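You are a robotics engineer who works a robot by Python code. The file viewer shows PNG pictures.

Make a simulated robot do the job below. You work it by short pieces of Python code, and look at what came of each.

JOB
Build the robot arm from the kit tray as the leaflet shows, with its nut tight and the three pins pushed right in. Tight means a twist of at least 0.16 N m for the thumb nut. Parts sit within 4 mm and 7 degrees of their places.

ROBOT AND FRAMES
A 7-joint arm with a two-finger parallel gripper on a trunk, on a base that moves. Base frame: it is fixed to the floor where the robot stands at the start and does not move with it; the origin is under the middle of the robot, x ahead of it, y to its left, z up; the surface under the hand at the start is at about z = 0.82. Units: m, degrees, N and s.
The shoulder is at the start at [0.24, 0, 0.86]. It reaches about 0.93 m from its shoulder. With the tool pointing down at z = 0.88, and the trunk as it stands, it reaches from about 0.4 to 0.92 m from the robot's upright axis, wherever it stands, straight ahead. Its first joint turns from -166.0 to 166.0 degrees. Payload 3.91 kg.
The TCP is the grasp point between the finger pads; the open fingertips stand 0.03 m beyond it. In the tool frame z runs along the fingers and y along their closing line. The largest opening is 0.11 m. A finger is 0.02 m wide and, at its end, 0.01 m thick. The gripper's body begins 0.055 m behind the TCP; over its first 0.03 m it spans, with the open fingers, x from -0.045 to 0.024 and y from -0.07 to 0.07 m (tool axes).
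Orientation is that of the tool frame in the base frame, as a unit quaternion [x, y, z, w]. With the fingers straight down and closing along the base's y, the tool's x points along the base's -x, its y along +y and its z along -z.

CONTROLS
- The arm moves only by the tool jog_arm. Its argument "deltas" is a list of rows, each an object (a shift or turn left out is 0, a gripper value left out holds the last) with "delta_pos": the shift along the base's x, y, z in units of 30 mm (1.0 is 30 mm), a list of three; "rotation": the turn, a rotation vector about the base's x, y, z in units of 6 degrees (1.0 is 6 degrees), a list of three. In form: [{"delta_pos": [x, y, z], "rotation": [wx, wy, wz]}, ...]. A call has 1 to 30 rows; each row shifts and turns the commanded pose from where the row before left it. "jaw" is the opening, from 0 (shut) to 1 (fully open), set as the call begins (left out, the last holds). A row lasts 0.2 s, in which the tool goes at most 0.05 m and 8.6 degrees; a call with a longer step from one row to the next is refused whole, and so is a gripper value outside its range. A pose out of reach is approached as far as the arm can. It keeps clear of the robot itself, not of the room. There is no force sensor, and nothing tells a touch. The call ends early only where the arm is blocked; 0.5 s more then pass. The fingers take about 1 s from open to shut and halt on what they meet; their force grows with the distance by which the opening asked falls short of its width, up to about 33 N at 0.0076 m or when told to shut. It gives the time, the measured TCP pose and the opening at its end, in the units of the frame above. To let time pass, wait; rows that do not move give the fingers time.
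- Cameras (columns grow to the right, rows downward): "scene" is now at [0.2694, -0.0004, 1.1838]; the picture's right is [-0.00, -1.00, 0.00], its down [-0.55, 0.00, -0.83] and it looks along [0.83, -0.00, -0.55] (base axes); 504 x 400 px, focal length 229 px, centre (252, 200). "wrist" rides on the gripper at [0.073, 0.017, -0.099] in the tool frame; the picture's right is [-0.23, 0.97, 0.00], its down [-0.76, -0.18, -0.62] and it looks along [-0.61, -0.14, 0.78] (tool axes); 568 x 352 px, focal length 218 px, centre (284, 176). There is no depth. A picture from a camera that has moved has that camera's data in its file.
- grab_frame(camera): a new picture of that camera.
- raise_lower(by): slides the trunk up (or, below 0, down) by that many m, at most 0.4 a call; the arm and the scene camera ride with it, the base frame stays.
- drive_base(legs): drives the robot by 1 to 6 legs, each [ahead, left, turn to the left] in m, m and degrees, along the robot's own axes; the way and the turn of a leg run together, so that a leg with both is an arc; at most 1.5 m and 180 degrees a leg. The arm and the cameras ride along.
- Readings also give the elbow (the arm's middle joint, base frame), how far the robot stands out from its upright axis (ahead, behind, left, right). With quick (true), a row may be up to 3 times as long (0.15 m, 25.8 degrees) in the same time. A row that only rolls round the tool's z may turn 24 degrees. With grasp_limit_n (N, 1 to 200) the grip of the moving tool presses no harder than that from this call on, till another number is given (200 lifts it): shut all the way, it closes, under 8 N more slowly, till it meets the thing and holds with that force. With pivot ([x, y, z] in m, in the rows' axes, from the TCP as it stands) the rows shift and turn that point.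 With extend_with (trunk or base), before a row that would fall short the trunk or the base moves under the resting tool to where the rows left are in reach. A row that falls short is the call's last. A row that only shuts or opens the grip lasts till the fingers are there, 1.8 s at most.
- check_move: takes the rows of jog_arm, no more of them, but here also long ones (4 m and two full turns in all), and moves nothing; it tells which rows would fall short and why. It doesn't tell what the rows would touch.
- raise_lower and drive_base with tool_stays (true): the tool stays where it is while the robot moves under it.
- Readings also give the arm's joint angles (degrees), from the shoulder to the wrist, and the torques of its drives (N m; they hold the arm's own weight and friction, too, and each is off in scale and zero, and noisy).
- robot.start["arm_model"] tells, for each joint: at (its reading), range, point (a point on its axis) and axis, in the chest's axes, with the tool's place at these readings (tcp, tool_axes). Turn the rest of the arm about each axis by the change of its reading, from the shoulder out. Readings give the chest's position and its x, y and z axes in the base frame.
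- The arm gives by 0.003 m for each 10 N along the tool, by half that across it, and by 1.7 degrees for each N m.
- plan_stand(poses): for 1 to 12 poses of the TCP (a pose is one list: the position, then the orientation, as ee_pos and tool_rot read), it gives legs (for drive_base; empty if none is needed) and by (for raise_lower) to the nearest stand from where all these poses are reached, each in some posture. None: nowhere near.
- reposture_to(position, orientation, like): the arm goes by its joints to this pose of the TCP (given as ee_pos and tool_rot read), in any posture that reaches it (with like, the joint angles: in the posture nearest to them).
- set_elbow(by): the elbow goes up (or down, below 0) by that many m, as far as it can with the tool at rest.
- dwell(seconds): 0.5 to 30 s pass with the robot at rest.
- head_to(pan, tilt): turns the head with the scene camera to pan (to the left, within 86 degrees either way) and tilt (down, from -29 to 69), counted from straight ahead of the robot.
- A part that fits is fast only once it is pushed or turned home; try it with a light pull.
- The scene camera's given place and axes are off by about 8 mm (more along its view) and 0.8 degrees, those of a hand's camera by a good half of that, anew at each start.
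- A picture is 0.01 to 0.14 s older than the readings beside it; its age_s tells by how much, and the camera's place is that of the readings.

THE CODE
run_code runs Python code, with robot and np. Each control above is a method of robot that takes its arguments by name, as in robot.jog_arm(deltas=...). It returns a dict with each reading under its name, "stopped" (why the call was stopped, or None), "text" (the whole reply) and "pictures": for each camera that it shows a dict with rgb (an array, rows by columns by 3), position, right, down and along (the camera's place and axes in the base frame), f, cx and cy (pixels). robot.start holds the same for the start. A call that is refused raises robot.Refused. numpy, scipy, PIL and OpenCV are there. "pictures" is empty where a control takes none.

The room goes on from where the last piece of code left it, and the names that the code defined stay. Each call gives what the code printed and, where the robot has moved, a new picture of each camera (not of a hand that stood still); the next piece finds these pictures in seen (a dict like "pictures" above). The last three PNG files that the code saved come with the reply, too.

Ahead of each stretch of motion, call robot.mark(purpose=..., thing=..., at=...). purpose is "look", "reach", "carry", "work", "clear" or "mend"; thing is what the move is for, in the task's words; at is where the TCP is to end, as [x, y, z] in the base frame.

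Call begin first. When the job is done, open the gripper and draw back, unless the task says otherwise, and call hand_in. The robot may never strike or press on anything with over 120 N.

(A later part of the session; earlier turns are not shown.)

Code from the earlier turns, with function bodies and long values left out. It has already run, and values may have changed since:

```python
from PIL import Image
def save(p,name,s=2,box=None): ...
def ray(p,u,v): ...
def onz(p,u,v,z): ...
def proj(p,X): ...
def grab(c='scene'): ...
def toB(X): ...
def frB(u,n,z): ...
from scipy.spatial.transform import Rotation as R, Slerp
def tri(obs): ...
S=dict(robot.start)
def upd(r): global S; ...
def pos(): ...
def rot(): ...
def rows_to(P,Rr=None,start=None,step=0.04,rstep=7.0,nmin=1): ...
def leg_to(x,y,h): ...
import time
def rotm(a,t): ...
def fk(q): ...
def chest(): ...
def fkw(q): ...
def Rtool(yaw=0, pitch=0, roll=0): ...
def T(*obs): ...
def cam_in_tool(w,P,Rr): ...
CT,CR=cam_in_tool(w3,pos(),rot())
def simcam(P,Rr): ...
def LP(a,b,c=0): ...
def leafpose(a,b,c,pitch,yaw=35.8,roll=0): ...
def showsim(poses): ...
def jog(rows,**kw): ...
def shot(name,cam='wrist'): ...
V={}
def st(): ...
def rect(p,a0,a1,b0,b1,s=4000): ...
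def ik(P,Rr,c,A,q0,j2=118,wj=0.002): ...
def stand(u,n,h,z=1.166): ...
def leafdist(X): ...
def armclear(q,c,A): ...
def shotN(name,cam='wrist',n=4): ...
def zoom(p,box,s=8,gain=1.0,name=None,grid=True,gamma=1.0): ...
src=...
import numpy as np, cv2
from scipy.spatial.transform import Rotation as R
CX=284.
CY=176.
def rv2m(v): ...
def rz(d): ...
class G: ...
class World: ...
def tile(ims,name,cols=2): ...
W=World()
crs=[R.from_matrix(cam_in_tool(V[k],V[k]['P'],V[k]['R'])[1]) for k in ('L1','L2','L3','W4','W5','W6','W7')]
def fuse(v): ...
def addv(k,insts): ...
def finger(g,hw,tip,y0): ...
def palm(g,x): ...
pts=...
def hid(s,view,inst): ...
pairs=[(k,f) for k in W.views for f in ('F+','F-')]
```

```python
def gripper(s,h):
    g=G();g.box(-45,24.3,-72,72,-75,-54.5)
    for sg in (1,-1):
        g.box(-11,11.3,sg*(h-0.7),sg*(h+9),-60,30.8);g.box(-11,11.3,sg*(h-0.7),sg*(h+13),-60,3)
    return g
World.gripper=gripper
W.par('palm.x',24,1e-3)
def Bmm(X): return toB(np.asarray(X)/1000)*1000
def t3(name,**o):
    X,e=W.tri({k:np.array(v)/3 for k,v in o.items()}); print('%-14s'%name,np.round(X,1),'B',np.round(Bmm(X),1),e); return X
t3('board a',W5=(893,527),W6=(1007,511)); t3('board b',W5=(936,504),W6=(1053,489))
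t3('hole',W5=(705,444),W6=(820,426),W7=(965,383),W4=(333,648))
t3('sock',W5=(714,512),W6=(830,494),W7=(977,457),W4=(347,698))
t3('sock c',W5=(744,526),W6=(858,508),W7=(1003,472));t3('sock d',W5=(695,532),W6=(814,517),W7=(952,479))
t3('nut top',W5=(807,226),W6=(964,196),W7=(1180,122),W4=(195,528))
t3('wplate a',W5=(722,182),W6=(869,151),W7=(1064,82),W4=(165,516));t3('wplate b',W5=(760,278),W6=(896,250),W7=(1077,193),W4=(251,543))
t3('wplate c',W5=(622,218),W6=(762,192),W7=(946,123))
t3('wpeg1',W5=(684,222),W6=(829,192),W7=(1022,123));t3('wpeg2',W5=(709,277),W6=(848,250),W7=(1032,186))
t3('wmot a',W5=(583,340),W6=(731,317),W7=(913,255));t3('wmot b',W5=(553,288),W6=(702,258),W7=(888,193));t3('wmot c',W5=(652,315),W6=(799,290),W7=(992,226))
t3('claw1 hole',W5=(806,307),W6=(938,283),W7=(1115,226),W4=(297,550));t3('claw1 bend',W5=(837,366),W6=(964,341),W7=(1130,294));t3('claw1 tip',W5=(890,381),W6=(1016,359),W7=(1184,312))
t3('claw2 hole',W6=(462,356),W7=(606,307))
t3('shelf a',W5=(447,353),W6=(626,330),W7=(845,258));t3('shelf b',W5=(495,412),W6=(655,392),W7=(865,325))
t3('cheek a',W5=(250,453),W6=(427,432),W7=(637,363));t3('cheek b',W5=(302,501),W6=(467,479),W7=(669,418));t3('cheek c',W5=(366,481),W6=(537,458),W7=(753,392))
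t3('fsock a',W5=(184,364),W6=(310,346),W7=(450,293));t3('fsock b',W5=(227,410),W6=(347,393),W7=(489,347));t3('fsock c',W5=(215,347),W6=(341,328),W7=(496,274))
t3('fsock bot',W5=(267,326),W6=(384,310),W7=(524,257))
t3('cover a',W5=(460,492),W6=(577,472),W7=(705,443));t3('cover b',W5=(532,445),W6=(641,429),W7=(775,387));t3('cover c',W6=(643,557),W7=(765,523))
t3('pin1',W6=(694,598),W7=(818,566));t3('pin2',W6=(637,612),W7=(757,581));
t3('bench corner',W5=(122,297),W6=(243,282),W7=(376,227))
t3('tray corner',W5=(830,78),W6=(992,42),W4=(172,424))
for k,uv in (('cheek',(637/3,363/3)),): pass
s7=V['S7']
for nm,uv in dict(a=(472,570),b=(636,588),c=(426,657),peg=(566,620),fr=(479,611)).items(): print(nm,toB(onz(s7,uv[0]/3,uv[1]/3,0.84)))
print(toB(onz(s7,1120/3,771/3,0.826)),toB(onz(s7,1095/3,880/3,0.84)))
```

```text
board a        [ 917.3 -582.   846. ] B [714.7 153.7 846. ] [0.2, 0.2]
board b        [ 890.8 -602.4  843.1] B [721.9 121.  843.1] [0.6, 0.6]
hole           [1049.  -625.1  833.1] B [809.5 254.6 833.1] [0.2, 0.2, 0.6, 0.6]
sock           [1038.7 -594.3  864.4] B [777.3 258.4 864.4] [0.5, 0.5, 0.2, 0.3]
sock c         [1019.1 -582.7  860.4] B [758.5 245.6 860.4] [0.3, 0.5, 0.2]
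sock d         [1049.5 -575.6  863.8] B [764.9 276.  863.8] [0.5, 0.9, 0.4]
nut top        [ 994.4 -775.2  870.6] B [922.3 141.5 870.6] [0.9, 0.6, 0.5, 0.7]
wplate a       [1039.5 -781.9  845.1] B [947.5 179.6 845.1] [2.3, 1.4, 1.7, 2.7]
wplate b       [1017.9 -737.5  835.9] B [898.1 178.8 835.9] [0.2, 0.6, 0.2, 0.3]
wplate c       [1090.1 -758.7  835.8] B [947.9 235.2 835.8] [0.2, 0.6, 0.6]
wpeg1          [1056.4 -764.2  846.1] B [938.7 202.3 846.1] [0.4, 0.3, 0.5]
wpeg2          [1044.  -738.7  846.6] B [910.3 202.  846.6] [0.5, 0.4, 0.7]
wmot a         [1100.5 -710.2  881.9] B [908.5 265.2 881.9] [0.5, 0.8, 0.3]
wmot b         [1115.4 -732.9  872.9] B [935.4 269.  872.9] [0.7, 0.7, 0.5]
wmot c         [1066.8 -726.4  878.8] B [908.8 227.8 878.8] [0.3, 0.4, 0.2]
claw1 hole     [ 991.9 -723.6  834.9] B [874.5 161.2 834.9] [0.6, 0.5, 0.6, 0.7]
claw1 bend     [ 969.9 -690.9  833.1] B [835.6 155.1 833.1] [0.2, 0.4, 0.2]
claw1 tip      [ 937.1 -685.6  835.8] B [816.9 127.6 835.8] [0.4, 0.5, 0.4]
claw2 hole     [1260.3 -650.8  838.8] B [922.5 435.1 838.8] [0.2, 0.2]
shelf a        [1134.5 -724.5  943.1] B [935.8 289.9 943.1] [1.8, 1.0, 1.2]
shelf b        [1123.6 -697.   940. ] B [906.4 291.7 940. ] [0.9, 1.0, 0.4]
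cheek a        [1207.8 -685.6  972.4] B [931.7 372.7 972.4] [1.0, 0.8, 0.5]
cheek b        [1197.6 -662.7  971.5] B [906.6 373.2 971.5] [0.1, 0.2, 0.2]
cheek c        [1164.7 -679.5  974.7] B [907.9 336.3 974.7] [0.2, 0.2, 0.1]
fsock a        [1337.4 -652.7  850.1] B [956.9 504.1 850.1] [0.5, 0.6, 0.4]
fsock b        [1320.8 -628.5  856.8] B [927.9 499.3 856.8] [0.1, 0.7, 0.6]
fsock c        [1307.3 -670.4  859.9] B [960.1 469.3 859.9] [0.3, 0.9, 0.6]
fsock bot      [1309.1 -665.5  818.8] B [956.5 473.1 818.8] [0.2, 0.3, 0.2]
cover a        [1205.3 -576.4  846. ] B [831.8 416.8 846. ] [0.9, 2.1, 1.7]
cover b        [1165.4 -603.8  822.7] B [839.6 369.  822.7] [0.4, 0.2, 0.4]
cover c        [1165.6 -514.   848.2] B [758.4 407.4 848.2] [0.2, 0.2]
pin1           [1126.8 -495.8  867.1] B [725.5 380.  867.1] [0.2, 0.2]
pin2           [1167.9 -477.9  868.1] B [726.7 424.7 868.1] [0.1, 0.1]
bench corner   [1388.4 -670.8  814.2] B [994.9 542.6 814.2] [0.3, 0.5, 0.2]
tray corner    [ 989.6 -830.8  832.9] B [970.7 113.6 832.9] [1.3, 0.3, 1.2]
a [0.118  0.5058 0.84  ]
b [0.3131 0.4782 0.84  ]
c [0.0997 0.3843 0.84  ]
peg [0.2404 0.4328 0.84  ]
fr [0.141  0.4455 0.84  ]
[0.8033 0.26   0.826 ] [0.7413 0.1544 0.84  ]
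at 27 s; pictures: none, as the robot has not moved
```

```python
def board(g,hx,hy,h): g.box(-hx,hx,-hy,hy,0,h)
W.shape('board',board,hx=17,hy=25,h=25)
W.shape('cover',board,hx=24,hy=35,h=30)
def turn(g,r,t,hh,sx,so,si,sh,pz,pr):
    g.cyl((0,0,0),r,0,t,side=False); g.rect(-hh,hh,-hh,hh,t)
    g.box(sx-so,sx+so,-so,so,t,sh); g.rect(sx-si,sx+si,-si,si,sh)
    for y in (-so,so): g.circle((sx,y,pz),pr,1)
W.shape('turn',turn,r=55,t=12,hh=7.5,sx=32,so=15,si=10,sh=44,pz=29,pr=4)
def nut(g,R1,h,h1,r):
    g.cyl((0,0,0),R1,h1,h); g.cyl((0,0,0),r,0,h1,top=False)
W.shape('nut',nut,R1=16.5,h=52,h1=36,r=9)
def column(g,t,b,b0,b1,s0,s1,sx,cx,co,ci,top,pz,p2,pr):
    g.box(-t,t,-t,t,0,b0,top=False); g.box(-b,b,-b,b,b0,b1)
    g.boxes.append(((-t,-t,b1),(t,t,s0),None))
    g.box(-cx,sx,-co,co,s0,s1)
    for sg in (1,-1):
        g.box(-cx,cx,sg*ci,sg*co,s1,top,bot=False); g.circle((0,sg*co,p2),pr,1); g.circle((0,sg*ci,p2),pr,1); g.circle((0,sg*t,pz),pr,1)
W.shape('column',column,t=9.5,b=14,b0=(52,6),b1=(100,6),s0=(115,4),s1=(120,4),sx=63,cx=18,co=15,ci=9,top=(152,4),pz=17,p2=(136,4),pr=4)
def fore(g,hw,z0,z1,L,so,si,s0,s1,m0,m1,mw,mz0,mz1,pz,p3,pr):
    g.box(m1,L-so,-hw,hw,z0,z1,vert=False); g.box(L-so,L+so,-so,so,s0,s1); g.rect(L-si,L+si,-si,si,s1)
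    g.box(m0,m1,-mw,mw,mz0,mz1)
    for sg in (1,-1): g.circle((0,sg*hw,pz),pr,1); g.circle((L,sg*so,p3),pr,1)
W.shape('fore',fore,hw=8.5,z0=(6,4),z1=(32,4),L=(113,5),so=15,si=10,s0=(0,.5),s1=(37,3),m0=(-76,5),m1=(-28,5),mw=18,mz0=(0,3),mz1=(42,4),pz=(19,3),p3=(21,3),pr=4)
def wrist(g,t,m0,m1,mw,mz0,mz1,x0,x1,pw,z0,z1,px,py,ph,pt,pz,pr):
    g.box(-t,t,-t,t,0,mz0,top=False); g.box(m0,m1,-mw,mw,mz0,mz1); g.box(x0,x1,-pw,pw,z0,z1)
    for sg in (1,-1):
        g.box(px-ph,px+ph,sg*py-ph,sg*py+ph,z1,pt,top=False); g.circle((0,sg*t,pz),pr,1)
W.shape('wrist',wrist,t=9.5,m0=-15,m1=26,mw=15,mz0=(34,4),mz1=(60,4),x0=18,x1=75,pw=24.7,z0=(11,3),z1=(16,3),px=52,py=14,ph=3.5,pt=26,pz=16,pr=4)
def mkclaw(sg):
    def claw(g,ho,hi,h,bx,by,tx,ty,w):
        g.box(-ho,ho,-ho,ho,0,h); g.rect(-hi,hi,-hi,hi,h)
        g.bar((ho+1,sg*by*(ho+1)/bx*0.3),(bx,sg*by),w,0,h); g.bar((bx,sg*by),(tx,sg*ty),w,0,h)
    return claw
YU=-64.9; ZT=820
fl=(8,8,1.5,1e-3,1e-3,8)
W.place('board','board',(919,-612,ZT),37.6,sig=fl)
W.place('cover','cover',(1165.5,-559,ZT),33,sig=fl)
W.place('turn','turn',(1049,-625,ZT),104,sig=fl)
W.place('nut','nut',(994.4,-775.2,ZT),0,sig=(8,8,1.5,1e-3,1e-3,1e-3))
W.place('column','column',frB(.920,.3545,.821)*1000,205,sig=fl)
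W.place('fore','fore',frB(.830,.486,.820)*1000,YU,sig=fl)
W.place('wrist','wrist',frB(.9228,.254,.820)*1000,205,sig=fl)
TRAY=['board','cover','turn','nut','column','fore','wrist']
for k in ('W4','W5','W6','W7'): W.views[k]['insts']=['F+','F-','PALM']+TRAY
tile([W.draw('W7',(140,15,415,210),6.5,insts=TRAY)],'a.png'); tile([W.draw('W5',(55,50,330,215),6.5,insts=TRAY)],'b.png'); tile([W.draw('W4',(0,130,170,280),8,insts=TRAY)],'c.png')
```

```text
at 27 s; pictures: a.png, b.png, c.png
```

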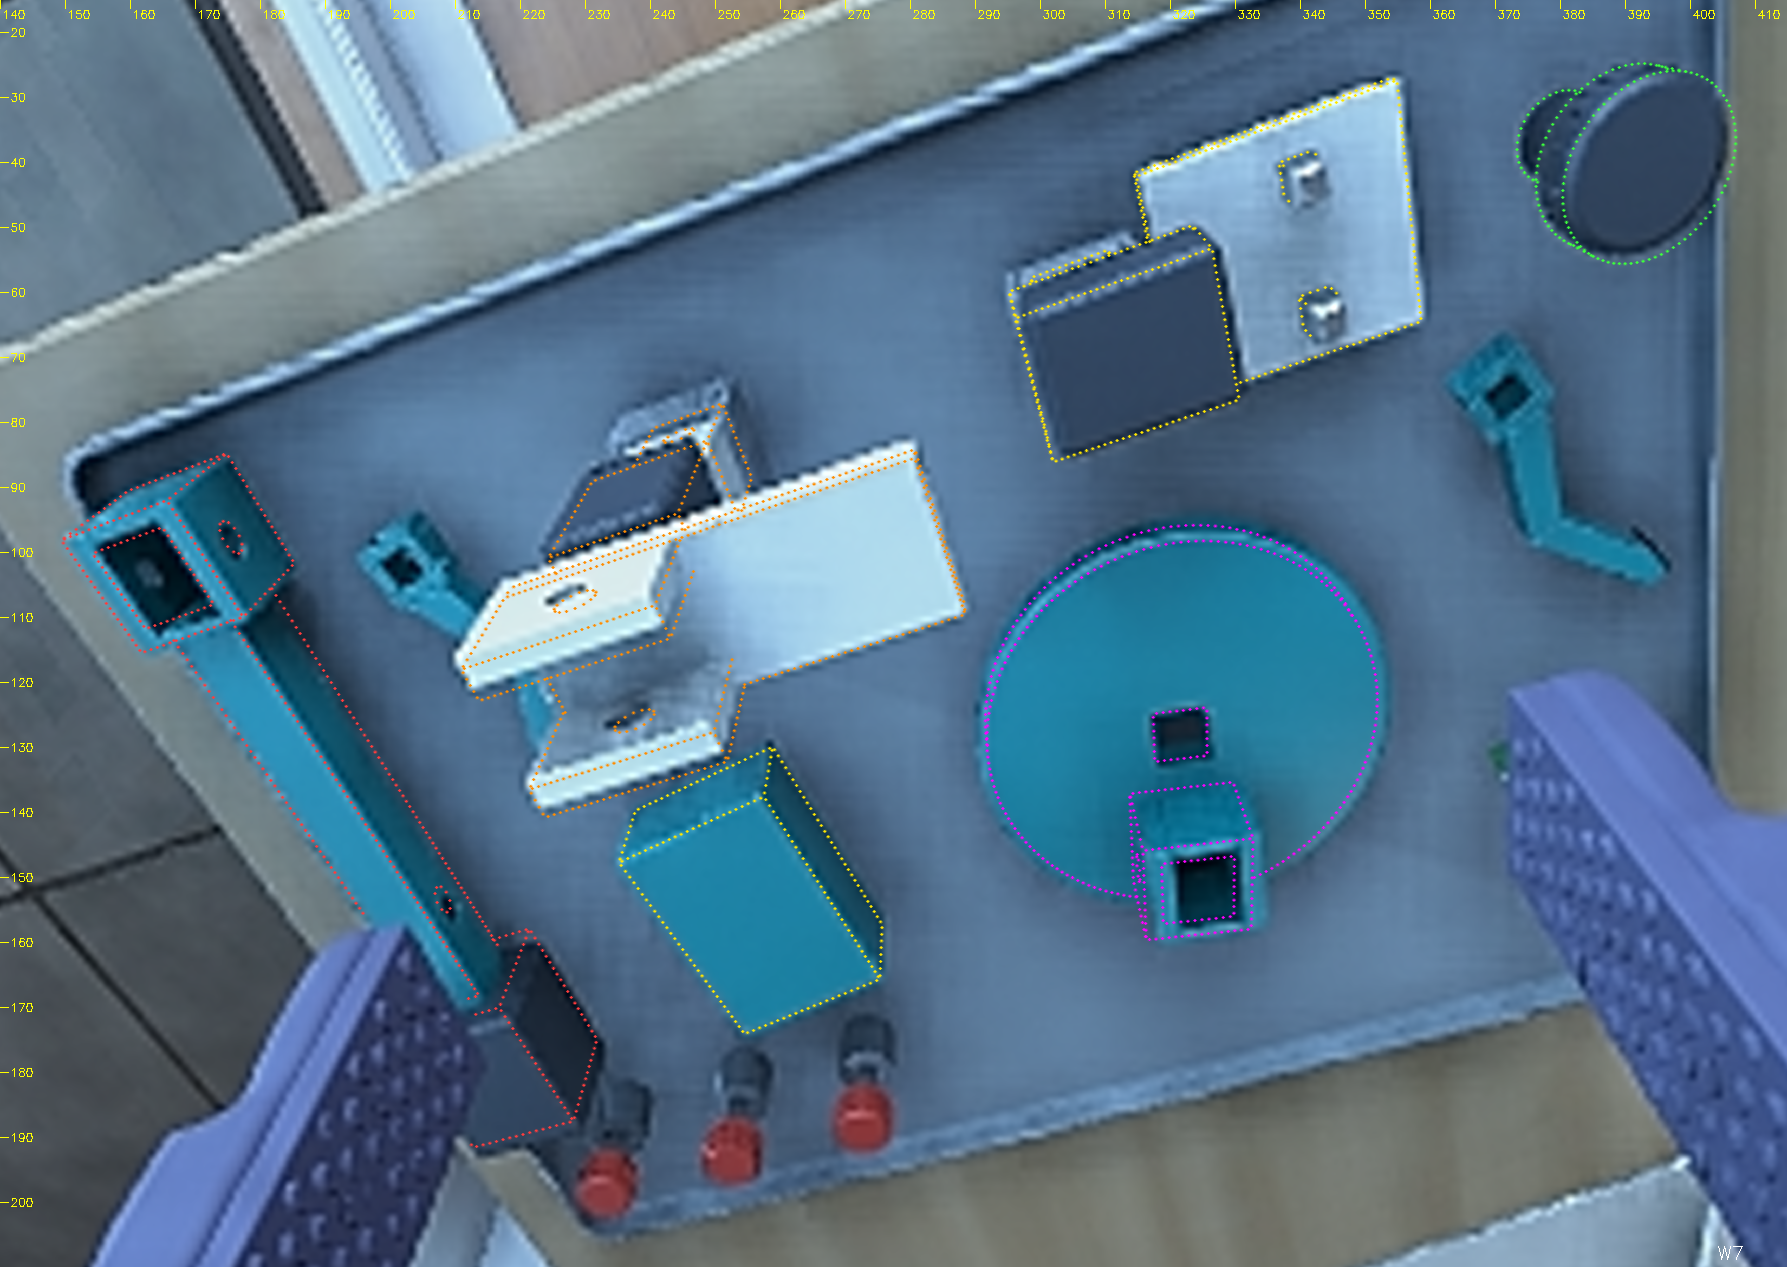

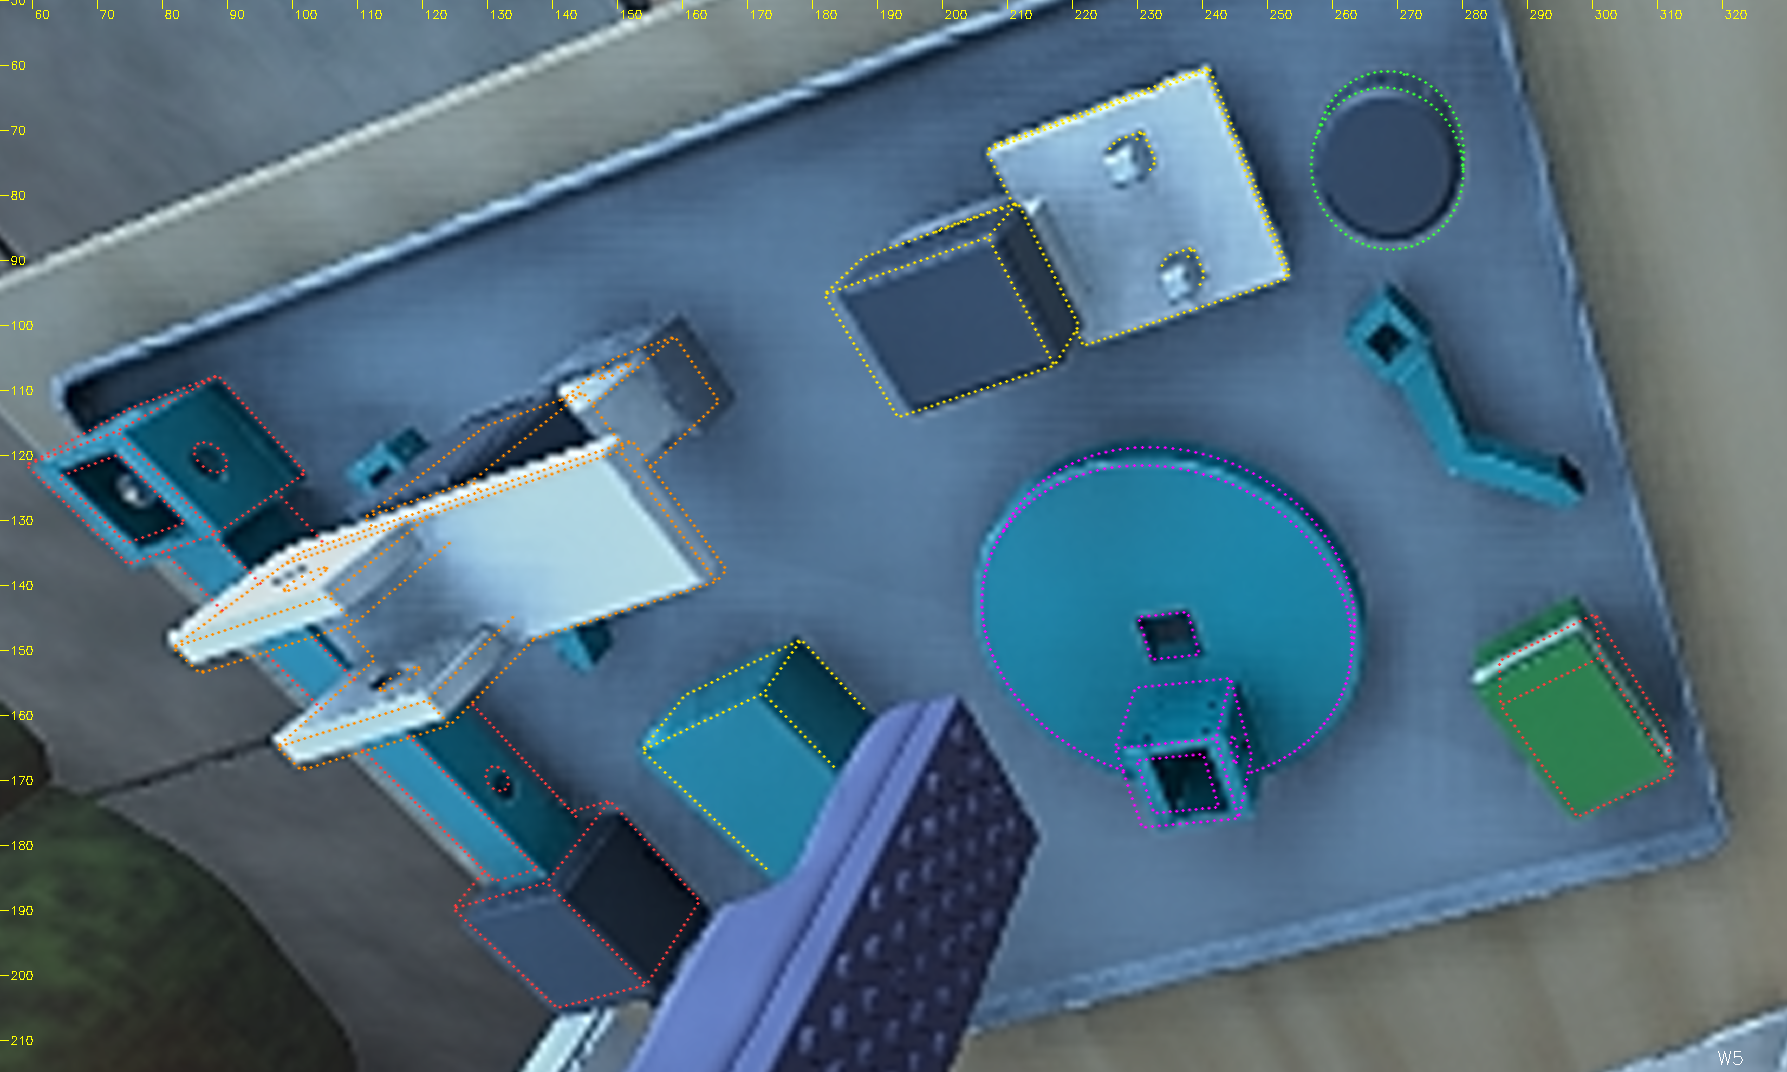

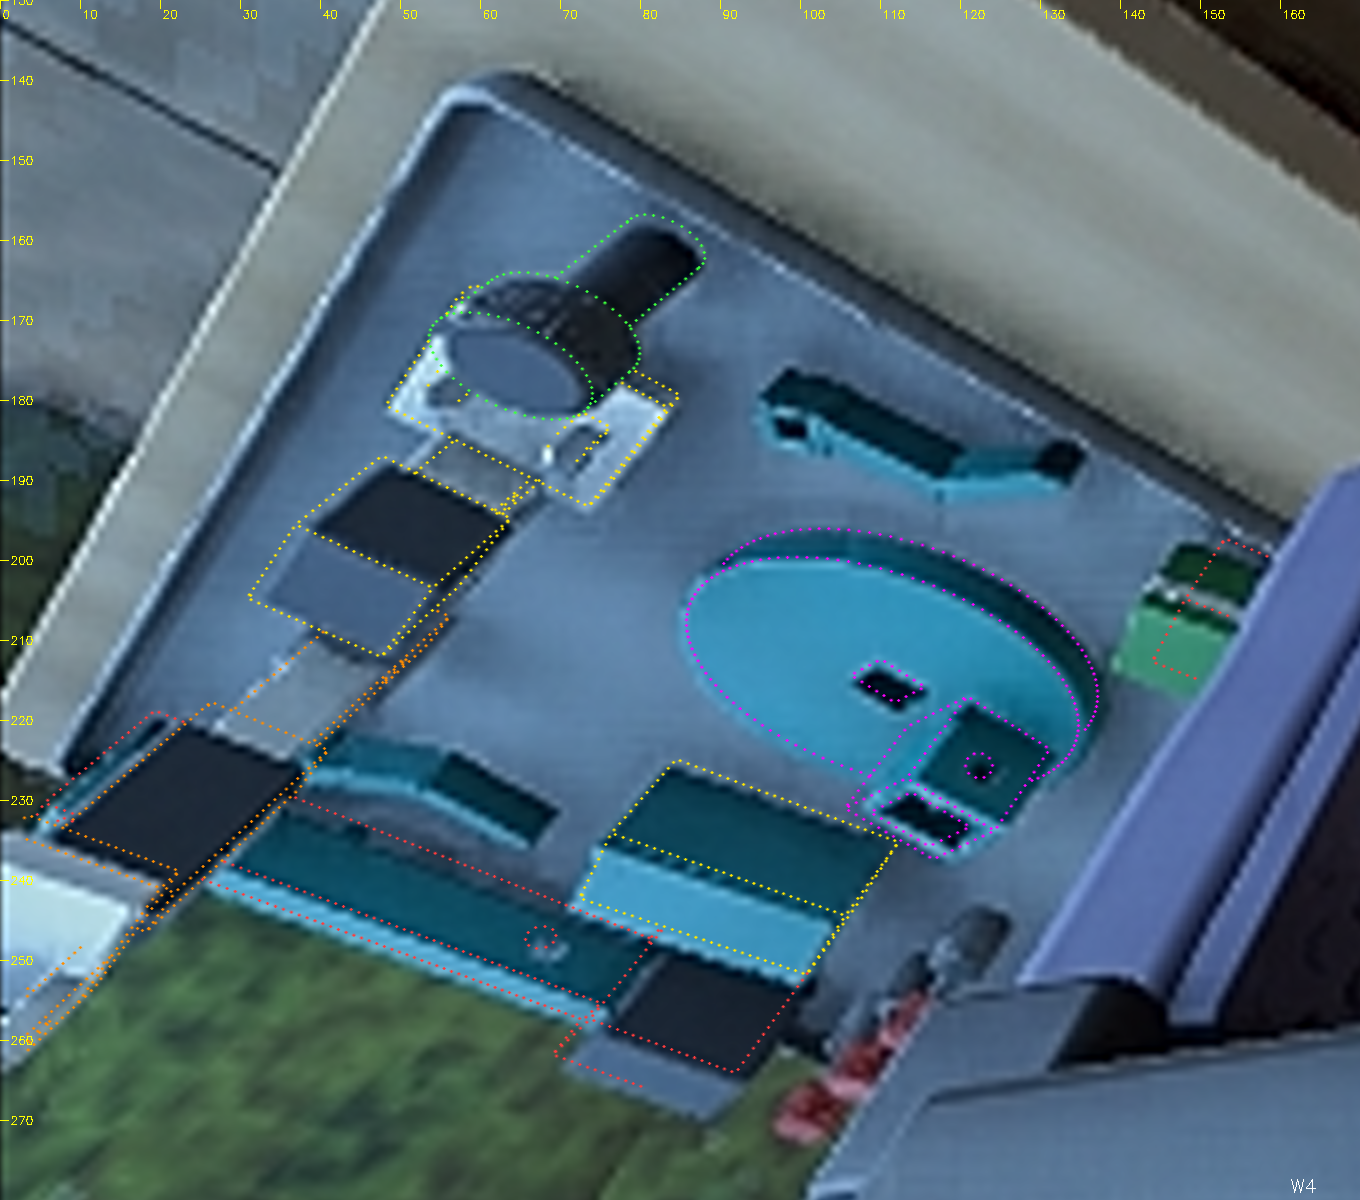

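```python
def claw(g,ho,hi,h,bx,by,tx,ty,w,y0):
    g.box(-ho,ho,-ho,ho,0,h); g.rect(-hi,hi,-hi,hi,h)
    a=np.array([0,y0]);b=np.array([bx,by]);g.bar(a+(b-a)*(ho+1.5)/bx,b,w,0,h); g.bar(b,(tx,ty),w,0,h)
W.shape('claw',claw,ho=7.5,hi=4,h=14,bx=36,by=(13,3),tx=67,ty=(-2,3),w=7.5,y0=0)
MIR=np.diag([1,-1,1.])
c1=np.array([991.9,-723.6]); b1=np.array([969.9,-690.9]); t1=np.array([937.1,-685.6])
print(np.degrees(np.arctan2(*(b1-c1)[::-1])),np.linalg.norm(b1-c1),np.degrees(np.arctan2(*(t1-c1)[::-1])),np.linalg.norm(t1-c1))
W.place('claw1','claw',(*c1,ZT),144,R0=MIR,sig=fl)
for v,uv in (('W4',(54.5,228.5)),('W4',(65.5,235)),('W4',(38,227.5))): print(W.onz(v,uv,834))
b2=W.onz('W4',(53,228.5),834)[:2]; c2=np.array([1260.3,-650.8]); t2=W.onz('W4',(65.5,235),834)[:2]
print(np.degrees(np.arctan2(*(b2-c2)[::-1])),np.degrees(np.arctan2(*(t2-c2)[::-1])))
def pin(g,R1,hh,r,L):
    g.cyl((0,0,0),R1,0,hh); g.cyl((0,0,0),r,-L,0,top=False,bot=False)
W.shape('pin',pin,R1=9,hh=14,r=3.5,L=(36,3))
def holder(g,r,h): g.cyl((0,0,0),r,0,h)
W.shape('holder',holder,r=9,h=20)
for i,n in enumerate((.380,.4247,.469)):
    W.place('pin%d'%(i+1),'pin',frB(.726,n,.854)*1000,0,sig=(8,8,5,1e-3,1e-3,1e-3))
    W.place('hold%d'%(i+1),'holder',frB(.726,n,.820)*1000,0,sig=(8,8,1.5,1e-3,1e-3,1e-3))
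X=W.onz('W6',(336,155),845); W.place('board','board',(X[0],X[1],ZT),37.6,sig=fl); print(X)
W.place('claw2','claw',(*c2,ZT),128,sig=fl)
TRAY=['board','cover','turn','nut','column','fore','wrist','claw1','claw2','pin1','pin2','pin3','hold1','hold2','hold3']
VS=['W4','W5','W6','W7']
for k in VS: W.views[k]['insts']=['F+','F-','PALM']+TRAY
t0=time.time()
prs=[(v,i) for v in VS for i in TRAY if i!='claw2']
W.fit(prs,[i+':' for i in TRAY]+[v+'@' for v in VS],rads=(3,2),iters=2)
shp=['board.','cover.','turn.','nut.','column.','fore.','wrist.','claw.','pin.','holder.']
W.fit(prs,[i+':' for i in TRAY]+[v+'@' for v in VS]+shp,rads=(2.5,1.5,1.2),iters=2)
print(time.time()-t0)
W.show(*shp,*[i+':' for i in TRAY],*[v+'@' for v in VS])
tile([W.draw('W7',(140,15,415,210),6.5,insts=TRAY)],'a.png'); tile([W.draw('W6',(90,40,365,215),6.5,insts=TRAY)],'b.png'); tile([W.draw('W4',(0,130,170,280),8,insts=TRAY)],'c.png')
```

```text
123.9319905619452 39.41180026337293 145.2613747172344 66.68613049202956
[1228.9183 -622.2581  834.    ]
[1225.5104 -591.8549  834.    ]
[1266.7024 -637.209   834.    ]
135.11114946024628 120.54922749648973
[ 926.0514 -617.3705  845.    ]
fit: n 3885 median |r| 0.42 px
fit: n 3897 median |r| 0.19 px
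6.3768532276153564
board. hx=17.61(0.24) hy=28.23(0.98) h=20.77(0.70)
cover. hx=24.21(0.17) hy=35.26(0.20) h=32.47(0.39)
turn. r=56.93(0.13) t=12.02(0.44) hh=8.17(0.25) sx=33.25(0.40) so=14.87(0.20) si=9.27(0.29) sh=43.68(0.64) pz=29.59(1.47) pr=3.35(1.07)
nut. R1=15.93(0.09) h=49.63(0.81) h1=34.60(0.86) r=8.49(0.29)
column. t=8.88(0.28) b=14.51(0.17) b0=52.06(1.38) b1=106.82(3.95) s0=115.33(1.14) s1=122.76(1.12) sx=63.85(0.28) cx=18.00(0.16) co=15.16(0.07) ci=9.25(0.08) top=149.52(1.12) pz=17.17(1.79) p2=135.86(1.19) pr=3.76(0.28)
fore. hw=8.80(0.12) z0=7.94(0.65) z1=31.03(0.56) L=114.93(0.61) so=15.37(0.12) si=9.07(0.20) s0=-0.01(0.46) s1=35.34(0.55) m0=-77.81(0.71) m1=-28.45(0.66) mw=19.43(0.30) mz0=0.76(0.85) mz1=42.83(0.67) pz=19.37(0.81) p3=22.74(0.73) pr=3.70(0.24)
wrist. t=10.03(0.73) m0=-14.56(0.91) m1=26.40(0.91) mw=14.59(0.11) mz0=32.66(1.24) mz1=59.71(1.19) x0=17.67(0.91) x1=74.80(0.90) pw=25.34(0.08) z0=14.30(1.19) z1=14.47(1.18) px=51.66(0.98) py=14.20(0.30) ph=3.13(0.28) pt=26.00(2.00) pz=15.98(1.98) pr=4.02(1.97)
claw. ho=7.47(0.35) hi=4.00(0.73) h=13.10(0.57) bx=36.42(0.92) by=12.58(1.37) tx=67.13(1.97) ty=-1.35(2.40) w=8.04(0.28) y0=-2.36(0.93)
pin. R1=8.90(0.24) hh=12.58(0.74) r=3.93(0.54) L=36.00(3.00)
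holder. r=8.81(0.27) h=19.59(0.65)
board: x=925.28(0.76) y=-614.44(0.98) z=821.10(0.77) yaw=40.05(0.80)
cover: x=1165.78(0.48) y=-560.50(0.61) z=820.37(0.62) yaw=34.09(0.36)
turn: x=1048.45(0.40) y=-624.08(0.48) z=819.55(0.53) yaw=108.61(0.44)
nut: x=994.58(0.37) y=-775.16(0.36) z=819.56(0.82)
column: x=1187.94(0.42) y=-683.70(0.45) z=822.21(1.11) yaw=205.27(0.18)
fore: x=1265.78(0.66) y=-542.89(0.84) z=820.49(0.79) yaw=-64.73(0.15)
wrist: x=1095.48(0.88) y=-727.23(0.55) z=820.26(1.13) yaw=206.05(0.16)
claw1: x=991.36(0.53) y=-723.89(0.60) z=820.83(0.60) yaw=145.00(2.10)
claw2: x=1260.30(8.00) y=-650.80(8.00) z=820.00(1.50) yaw=128.00(8.00)
pin1: x=1127.11(0.60) y=-497.05(1.03) z=856.69(1.14)
pin2: x=1167.69(0.74) y=-476.91(1.83) z=856.14(1.86)
pin3: x=1208.72(1.08) y=-456.48(4.20) z=854.73(4.07)
hold1: x=1126.88(0.64) y=-497.12(0.92) z=820.35(0.86)
hold2: x=1167.71(0.74) y=-477.79(1.11) z=820.21(0.96)
hold3: x=1208.21(0.86) y=-458.75(1.25) z=820.22(1.05)
W4@ x=-0.21(0.47) y=-0.38(0.42) z=-0.12(0.45) a=-0.05(0.07) b=0.12(0.05) c=-0.10(0.05)
W5@ x=0.12(0.33) y=0.16(0.32) z=-0.26(0.35) a=0.04(0.06) b=0.03(0.06) c=-0.04(0.05)
W6@ x=-0.26(0.33) y=-0.09(0.31) z=0.37(0.32) a=-0.03(0.06) b=0.00(0.06) c=0.01(0.05)
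W7@ x=0.35(0.37) y=0.29(0.32) z=-0.50(0.34) a=0.05(0.06) b=0.02(0.07) c=0.01(0.06)
at 27 s; pictures: a.png, b.png, c.png
```

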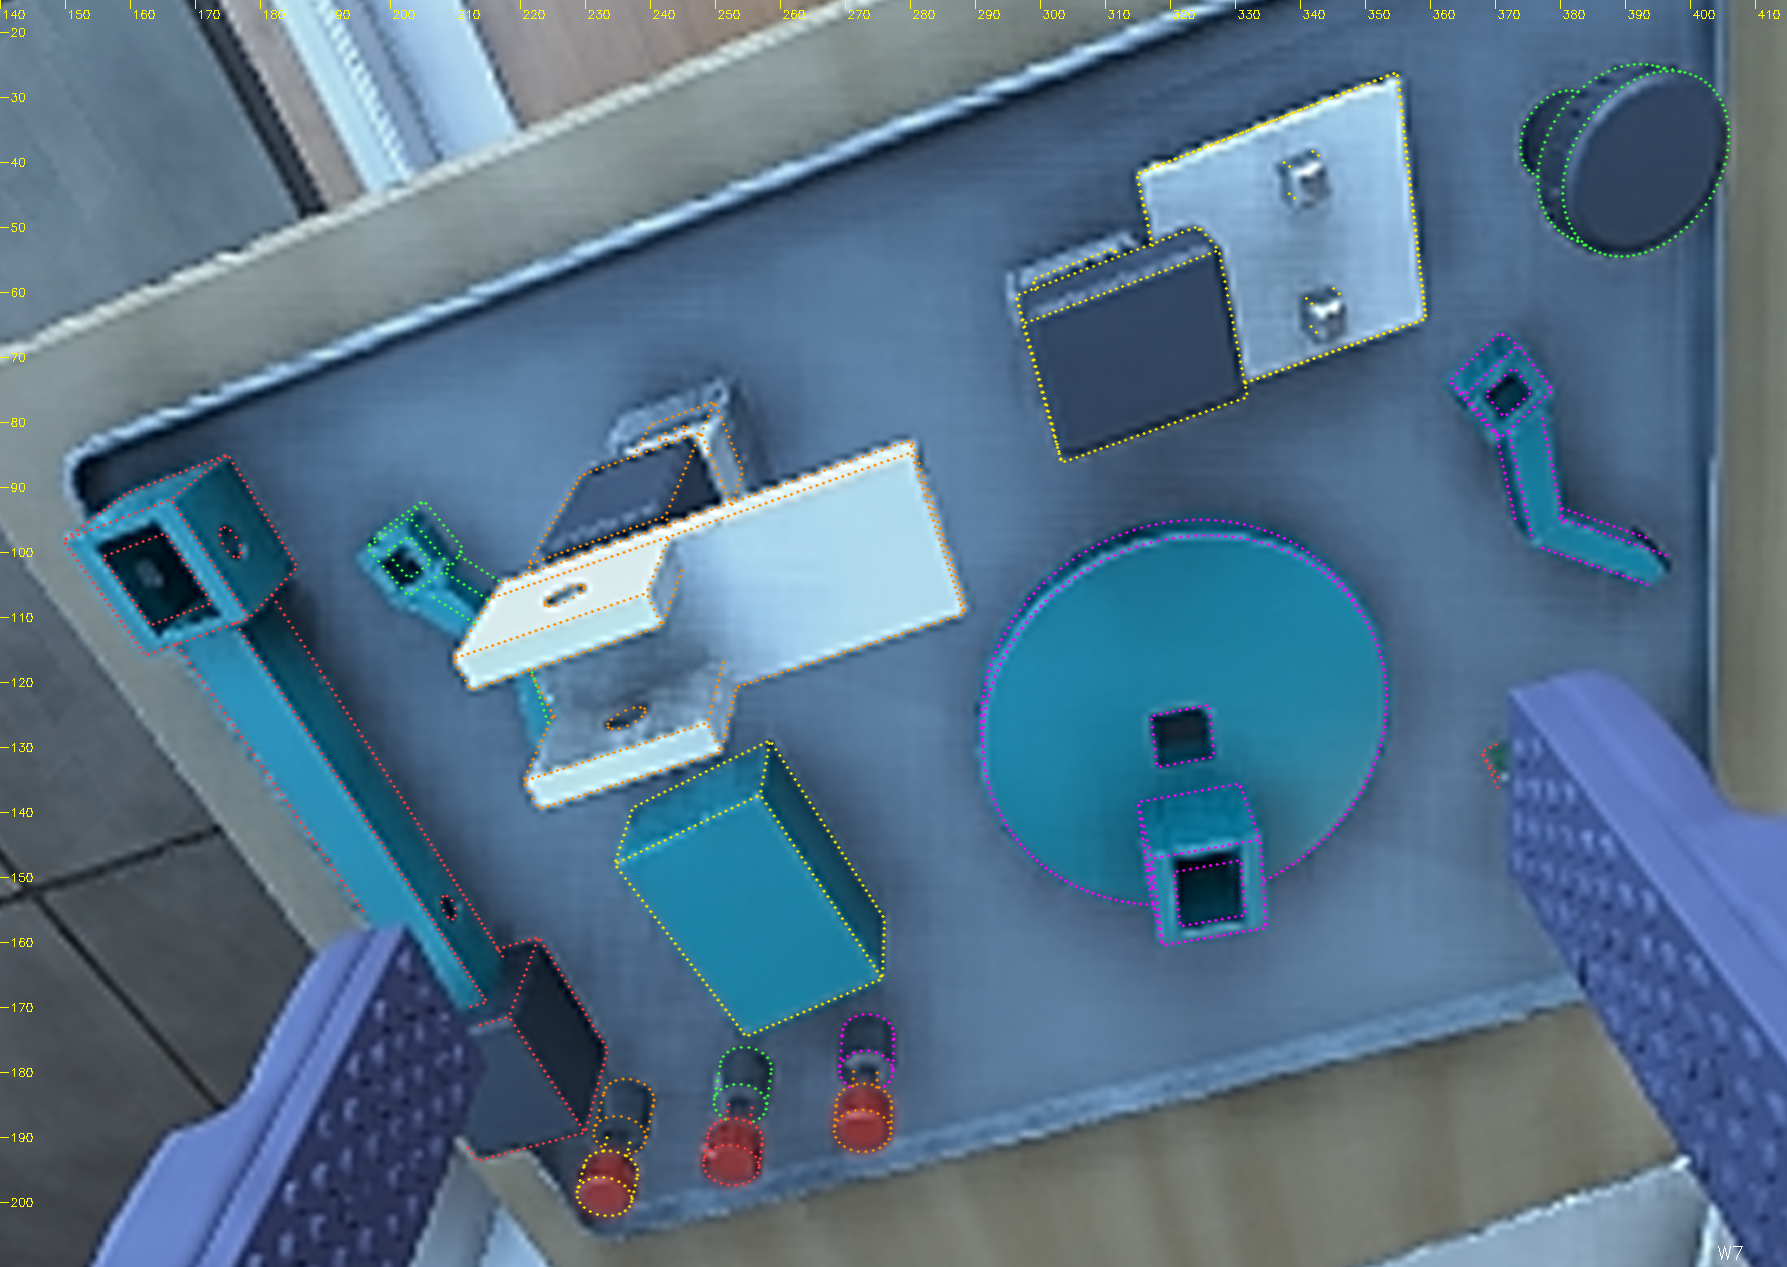

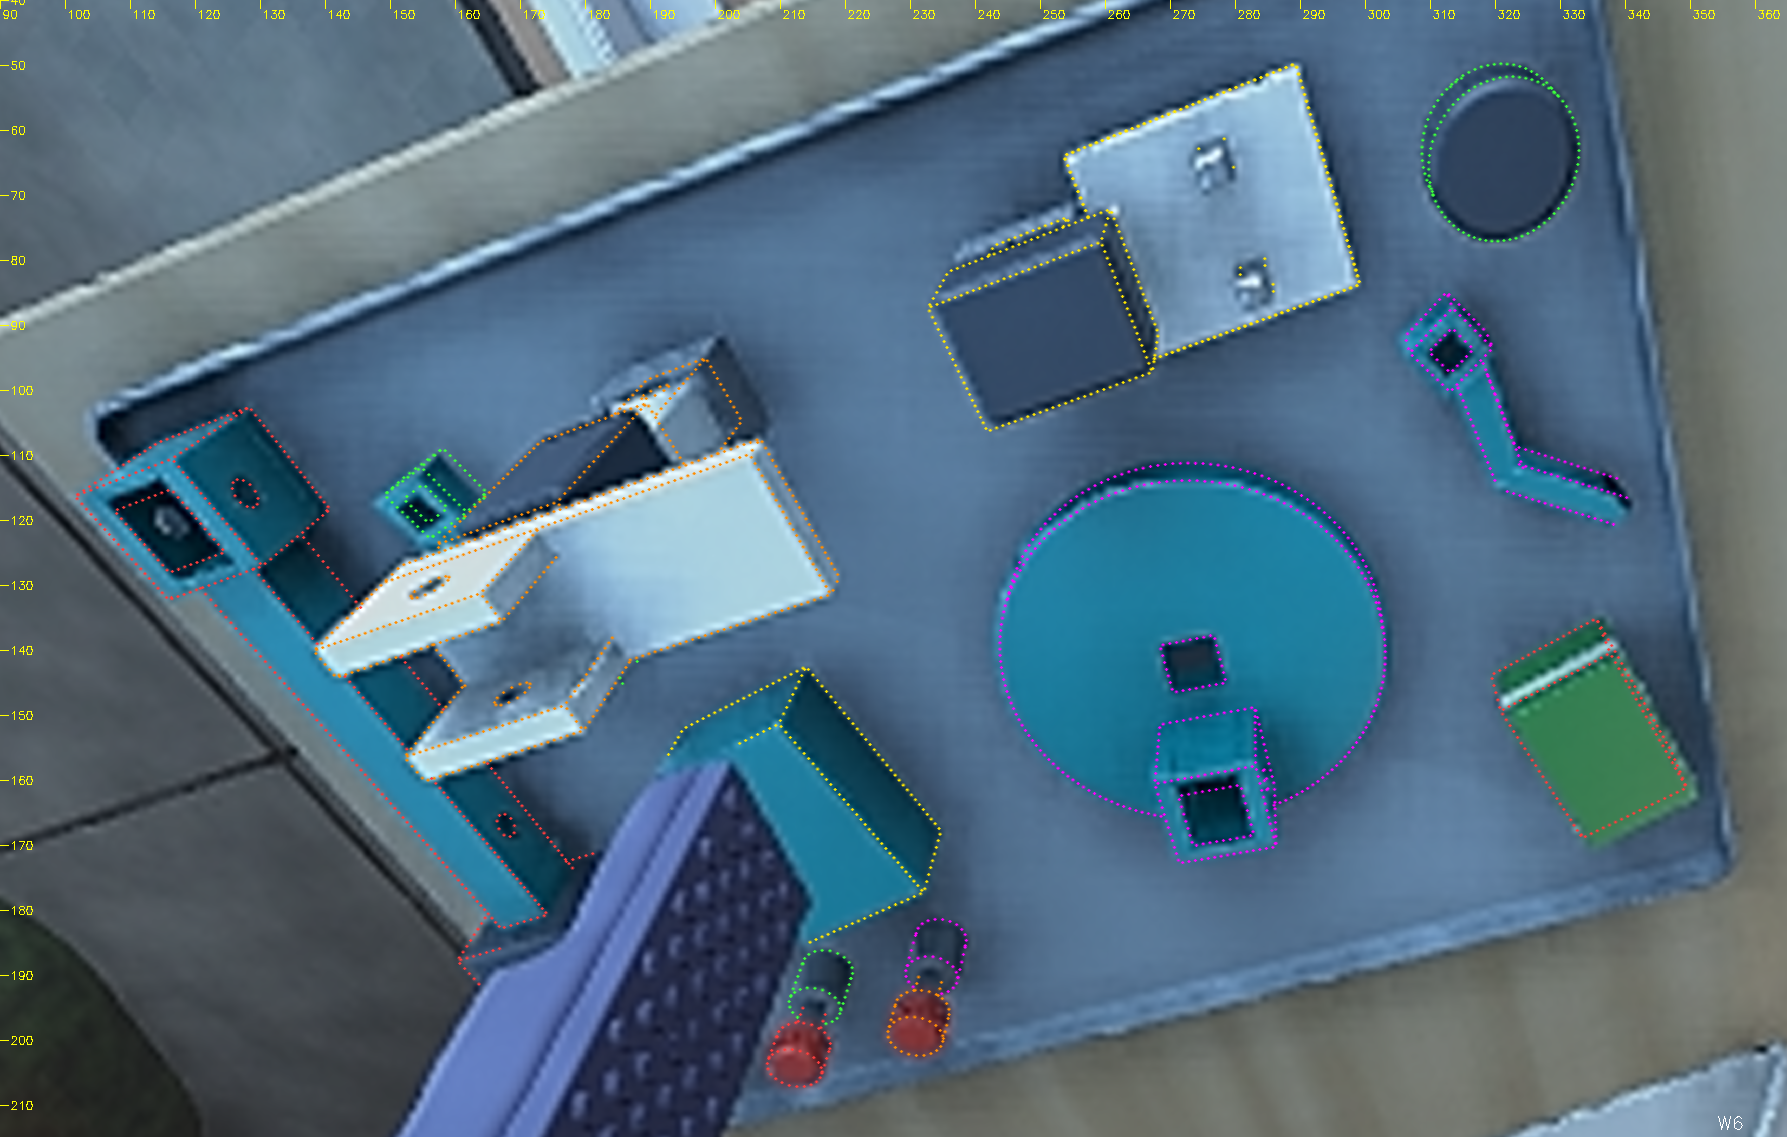

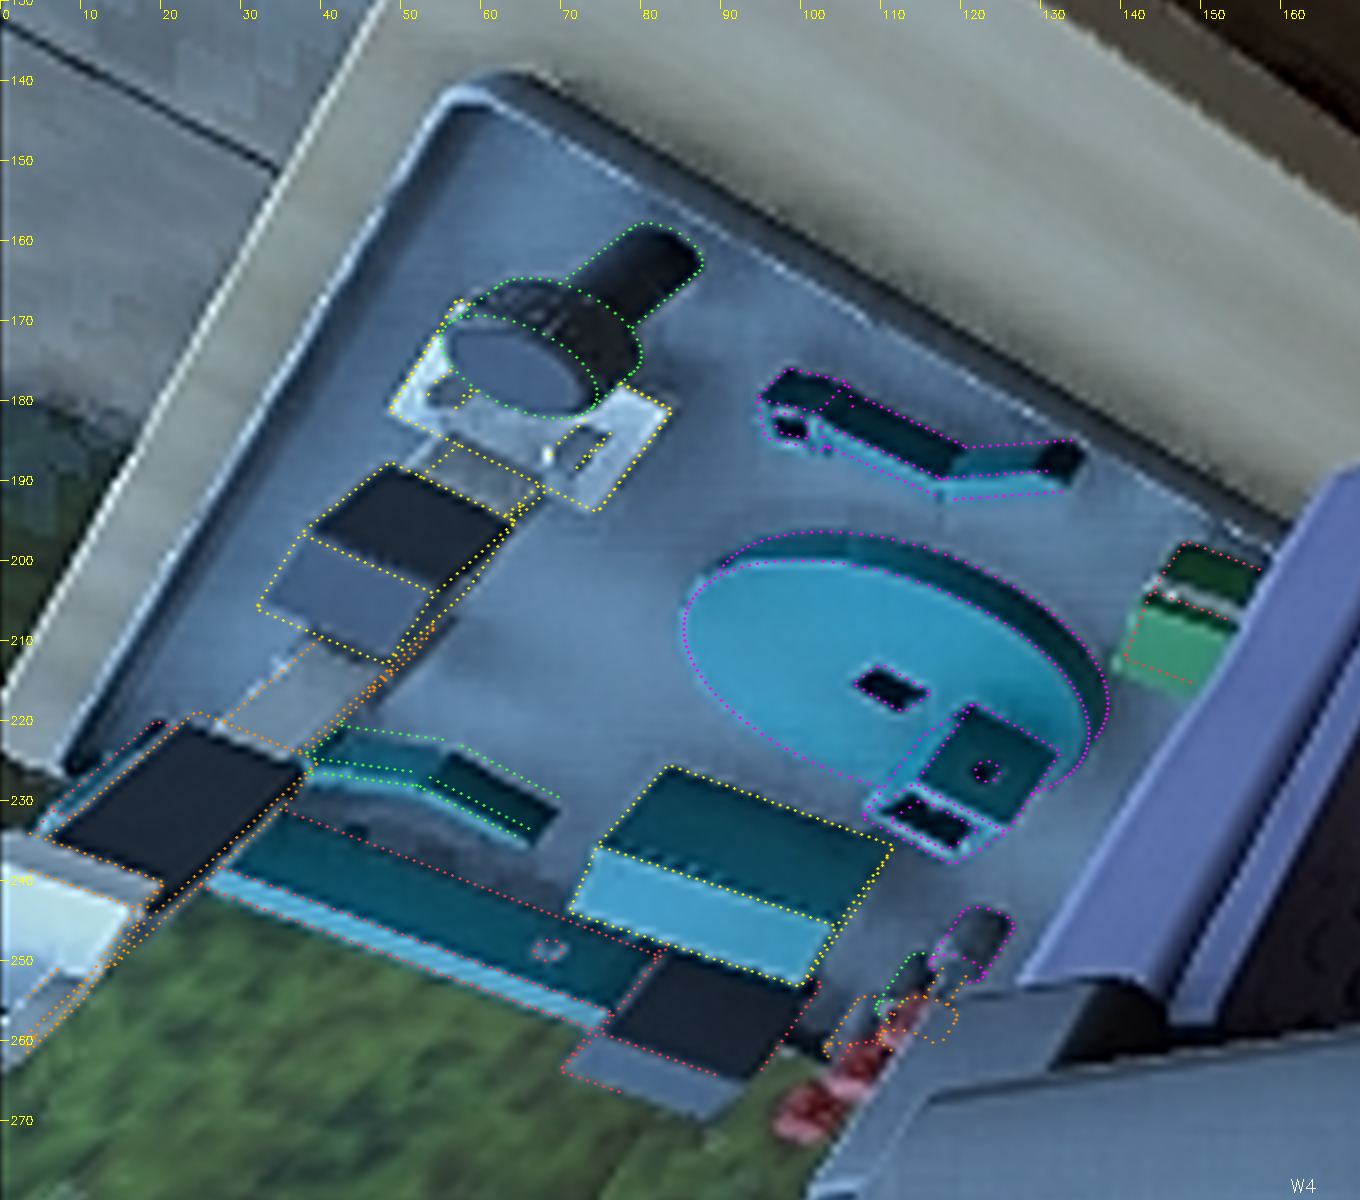

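```python
from scipy.interpolate import PchipInterpolator, CubicSpline
def board(g,hx,hy,h,s0,s1):
    g.box(-hx,hx,-hy,hy,0,h); g.rect(-hx,hx,-hy,hy,s0); g.rect(-hx,hx,-hy,hy,s1)
W.shape('board',board,hx=17.6,hy=27.5,h=25,s0=15,s1=20)
CMD=[pos(),rot()]
def path_rows(wps,v=0.042,w=7.5,ease=True,start=None,blend=0.06,nmin=2):
    """wps: list of (P in m, Rotation); corners are rounded by up to blend (m)"""
    s0=start or CMD; Ps=[np.array(s0[0],float)]+[np.array(p,float) for p,_ in wps]; Rs=[s0[1]]
    for _,r in wps: Rs.append(Rs[-1] if r is None else r)
    L=np.array([max(np.linalg.norm(Ps[i+1]-Ps[i])/v,np.degrees((Rs[i+1]*Rs[i].inv()).magnitude())/w,1e-6) for i in range(len(wps))]); K=np.r_[0,np.cumsum(L)]
    sl=Slerp(K,R.concatenate(Rs)); Ps=np.array(Ps)
    def lin(s): return np.array([np.interp(s,K,Ps[:,k]) for k in range(3)]),sl(np.clip(s,0,K[-1]))
    def at(s):
        for i in range(1,len(K)-1):
            b=min(blend/v,L[i-1]/2,L[i]/2)
            if b>0 and abs(s-K[i])<b:
                t=(s-K[i]+b)/(2*b); pa,ra=lin(K[i]-b+t*b); pb,rb=lin(K[i]+t*b)
                return pa+(pb-pa)*t,ra*R.from_rotvec((ra.inv()*rb).as_rotvec()*t)
        return lin(s)
    n=max(nmin,int(np.ceil(K[-1]+(1.6 if ease and K[-1]>1 else 0))))
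    while True:
        sp=np.ones(n)
        if ease and n>=4: sp[0]=0.55; sp[-1]=0.25; sp[-2]=0.65
        elif ease and n>=2: sp[-1]=0.6
        if sp.max()/sp.sum()*K[-1]<=1.1: break
        n+=1
    ss=np.cumsum(sp)/sp.sum()*K[-1]; poses=[(Ps[0],Rs[0])]+[at(s) for s in ss]
    rows=[dict(delta_pos=[float(x) for x in (b[0]-a[0])/0.03],rotation=[float(x) for x in (b[1]*a[1].inv()).as_rotvec(degrees=True)/6]) for a,b in zip(poses[:-1],poses[1:])]
    return rows,poses
def go(wps,jaw=None,check=True,hold=0,grip=None,**kw):
    global CMD
    rows,poses=path_rows(wps,**kw); rows+= [dict(delta_pos=[0,0,0])]*hold
    if check:
        c=robot.check_move(deltas=rows[:30])['text']
        if 'every row' not in c: print('CHECK:',c); raise RuntimeError('not in reach')
    a={} if jaw is None else dict(jaw=float(jaw))
    if grip is not None: a['grasp_limit_n']=grip
    r=jog(rows,**a); CMD=list(poses[-1])
    e=(pos()-CMD[0])*1000; er=(rot()*CMD[1].inv()).as_rotvec(degrees=True)
    print('rows',len(rows),'err mm',np.round(e,1),'deg',np.round(er,2),'B',np.round(Bmm(pos()*1000),1),'w',S['width'],'q',S['joint angles'],'clear',armclear(S['joint angles'],*chest()))
    if r.get('stopped') or 'short' in r['text']: print(r['text']); CMD=[pos(),rot()]; raise RuntimeError('stopped')
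    return r
def mark(p,t,at): robot.mark(purpose=p,thing=t,at=[float(x) for x in at])
def look(name,insts,n=4):
    shotN(name,n=n); addv(name,['F+','F-','PALM']+list(insts)); return name
def xyz(i): return W.pose(i)[0]/1000
def yawof(i):
    M=W.pose(i)[1]; return np.degrees(np.arctan2(M[1,0],M[0,0]))
W.fit([(v,'board') for v in VS],['board:','board.'],rads=(2,1.5,1.2)); W.show('board.','board:')
b=xyz('board'); Pg=np.array([b[0],b[1],0.862]); 
mark('reach','green board',Pg)
go([(Pg+[0,0,0.075],Rtool(yawof('board')))],jaw=0.74)
look('B1',TRAY); 
tile([W.draw('B1',(0,0,568,352),3.2,insts=TRAY+['F+','F-'])],'a.png')
```

```text
fit: n 213 median |r| 0.23 px
board. hx=18.13(0.24) hy=28.44(0.37) h=26.21(0.82) s0=14.35(1.48) s1=19.74(1.41)
board: x=923.52(0.27) y=-615.80(0.45) z=822.14(0.69) yaw=40.88(0.67)
rows 11 err mm [-0.1 -1.7  1. ] deg [-0.21 -0.08 -0.17] B [749.4 144.1 938. ] w 0.0811 q [-10.1, 100.2, 97.6, 134.4, 88.1, 77.3, 37.8] clear [0.128, 0.114, 0.196]
at 30 s; pictures: scene, wrist, a.png
```

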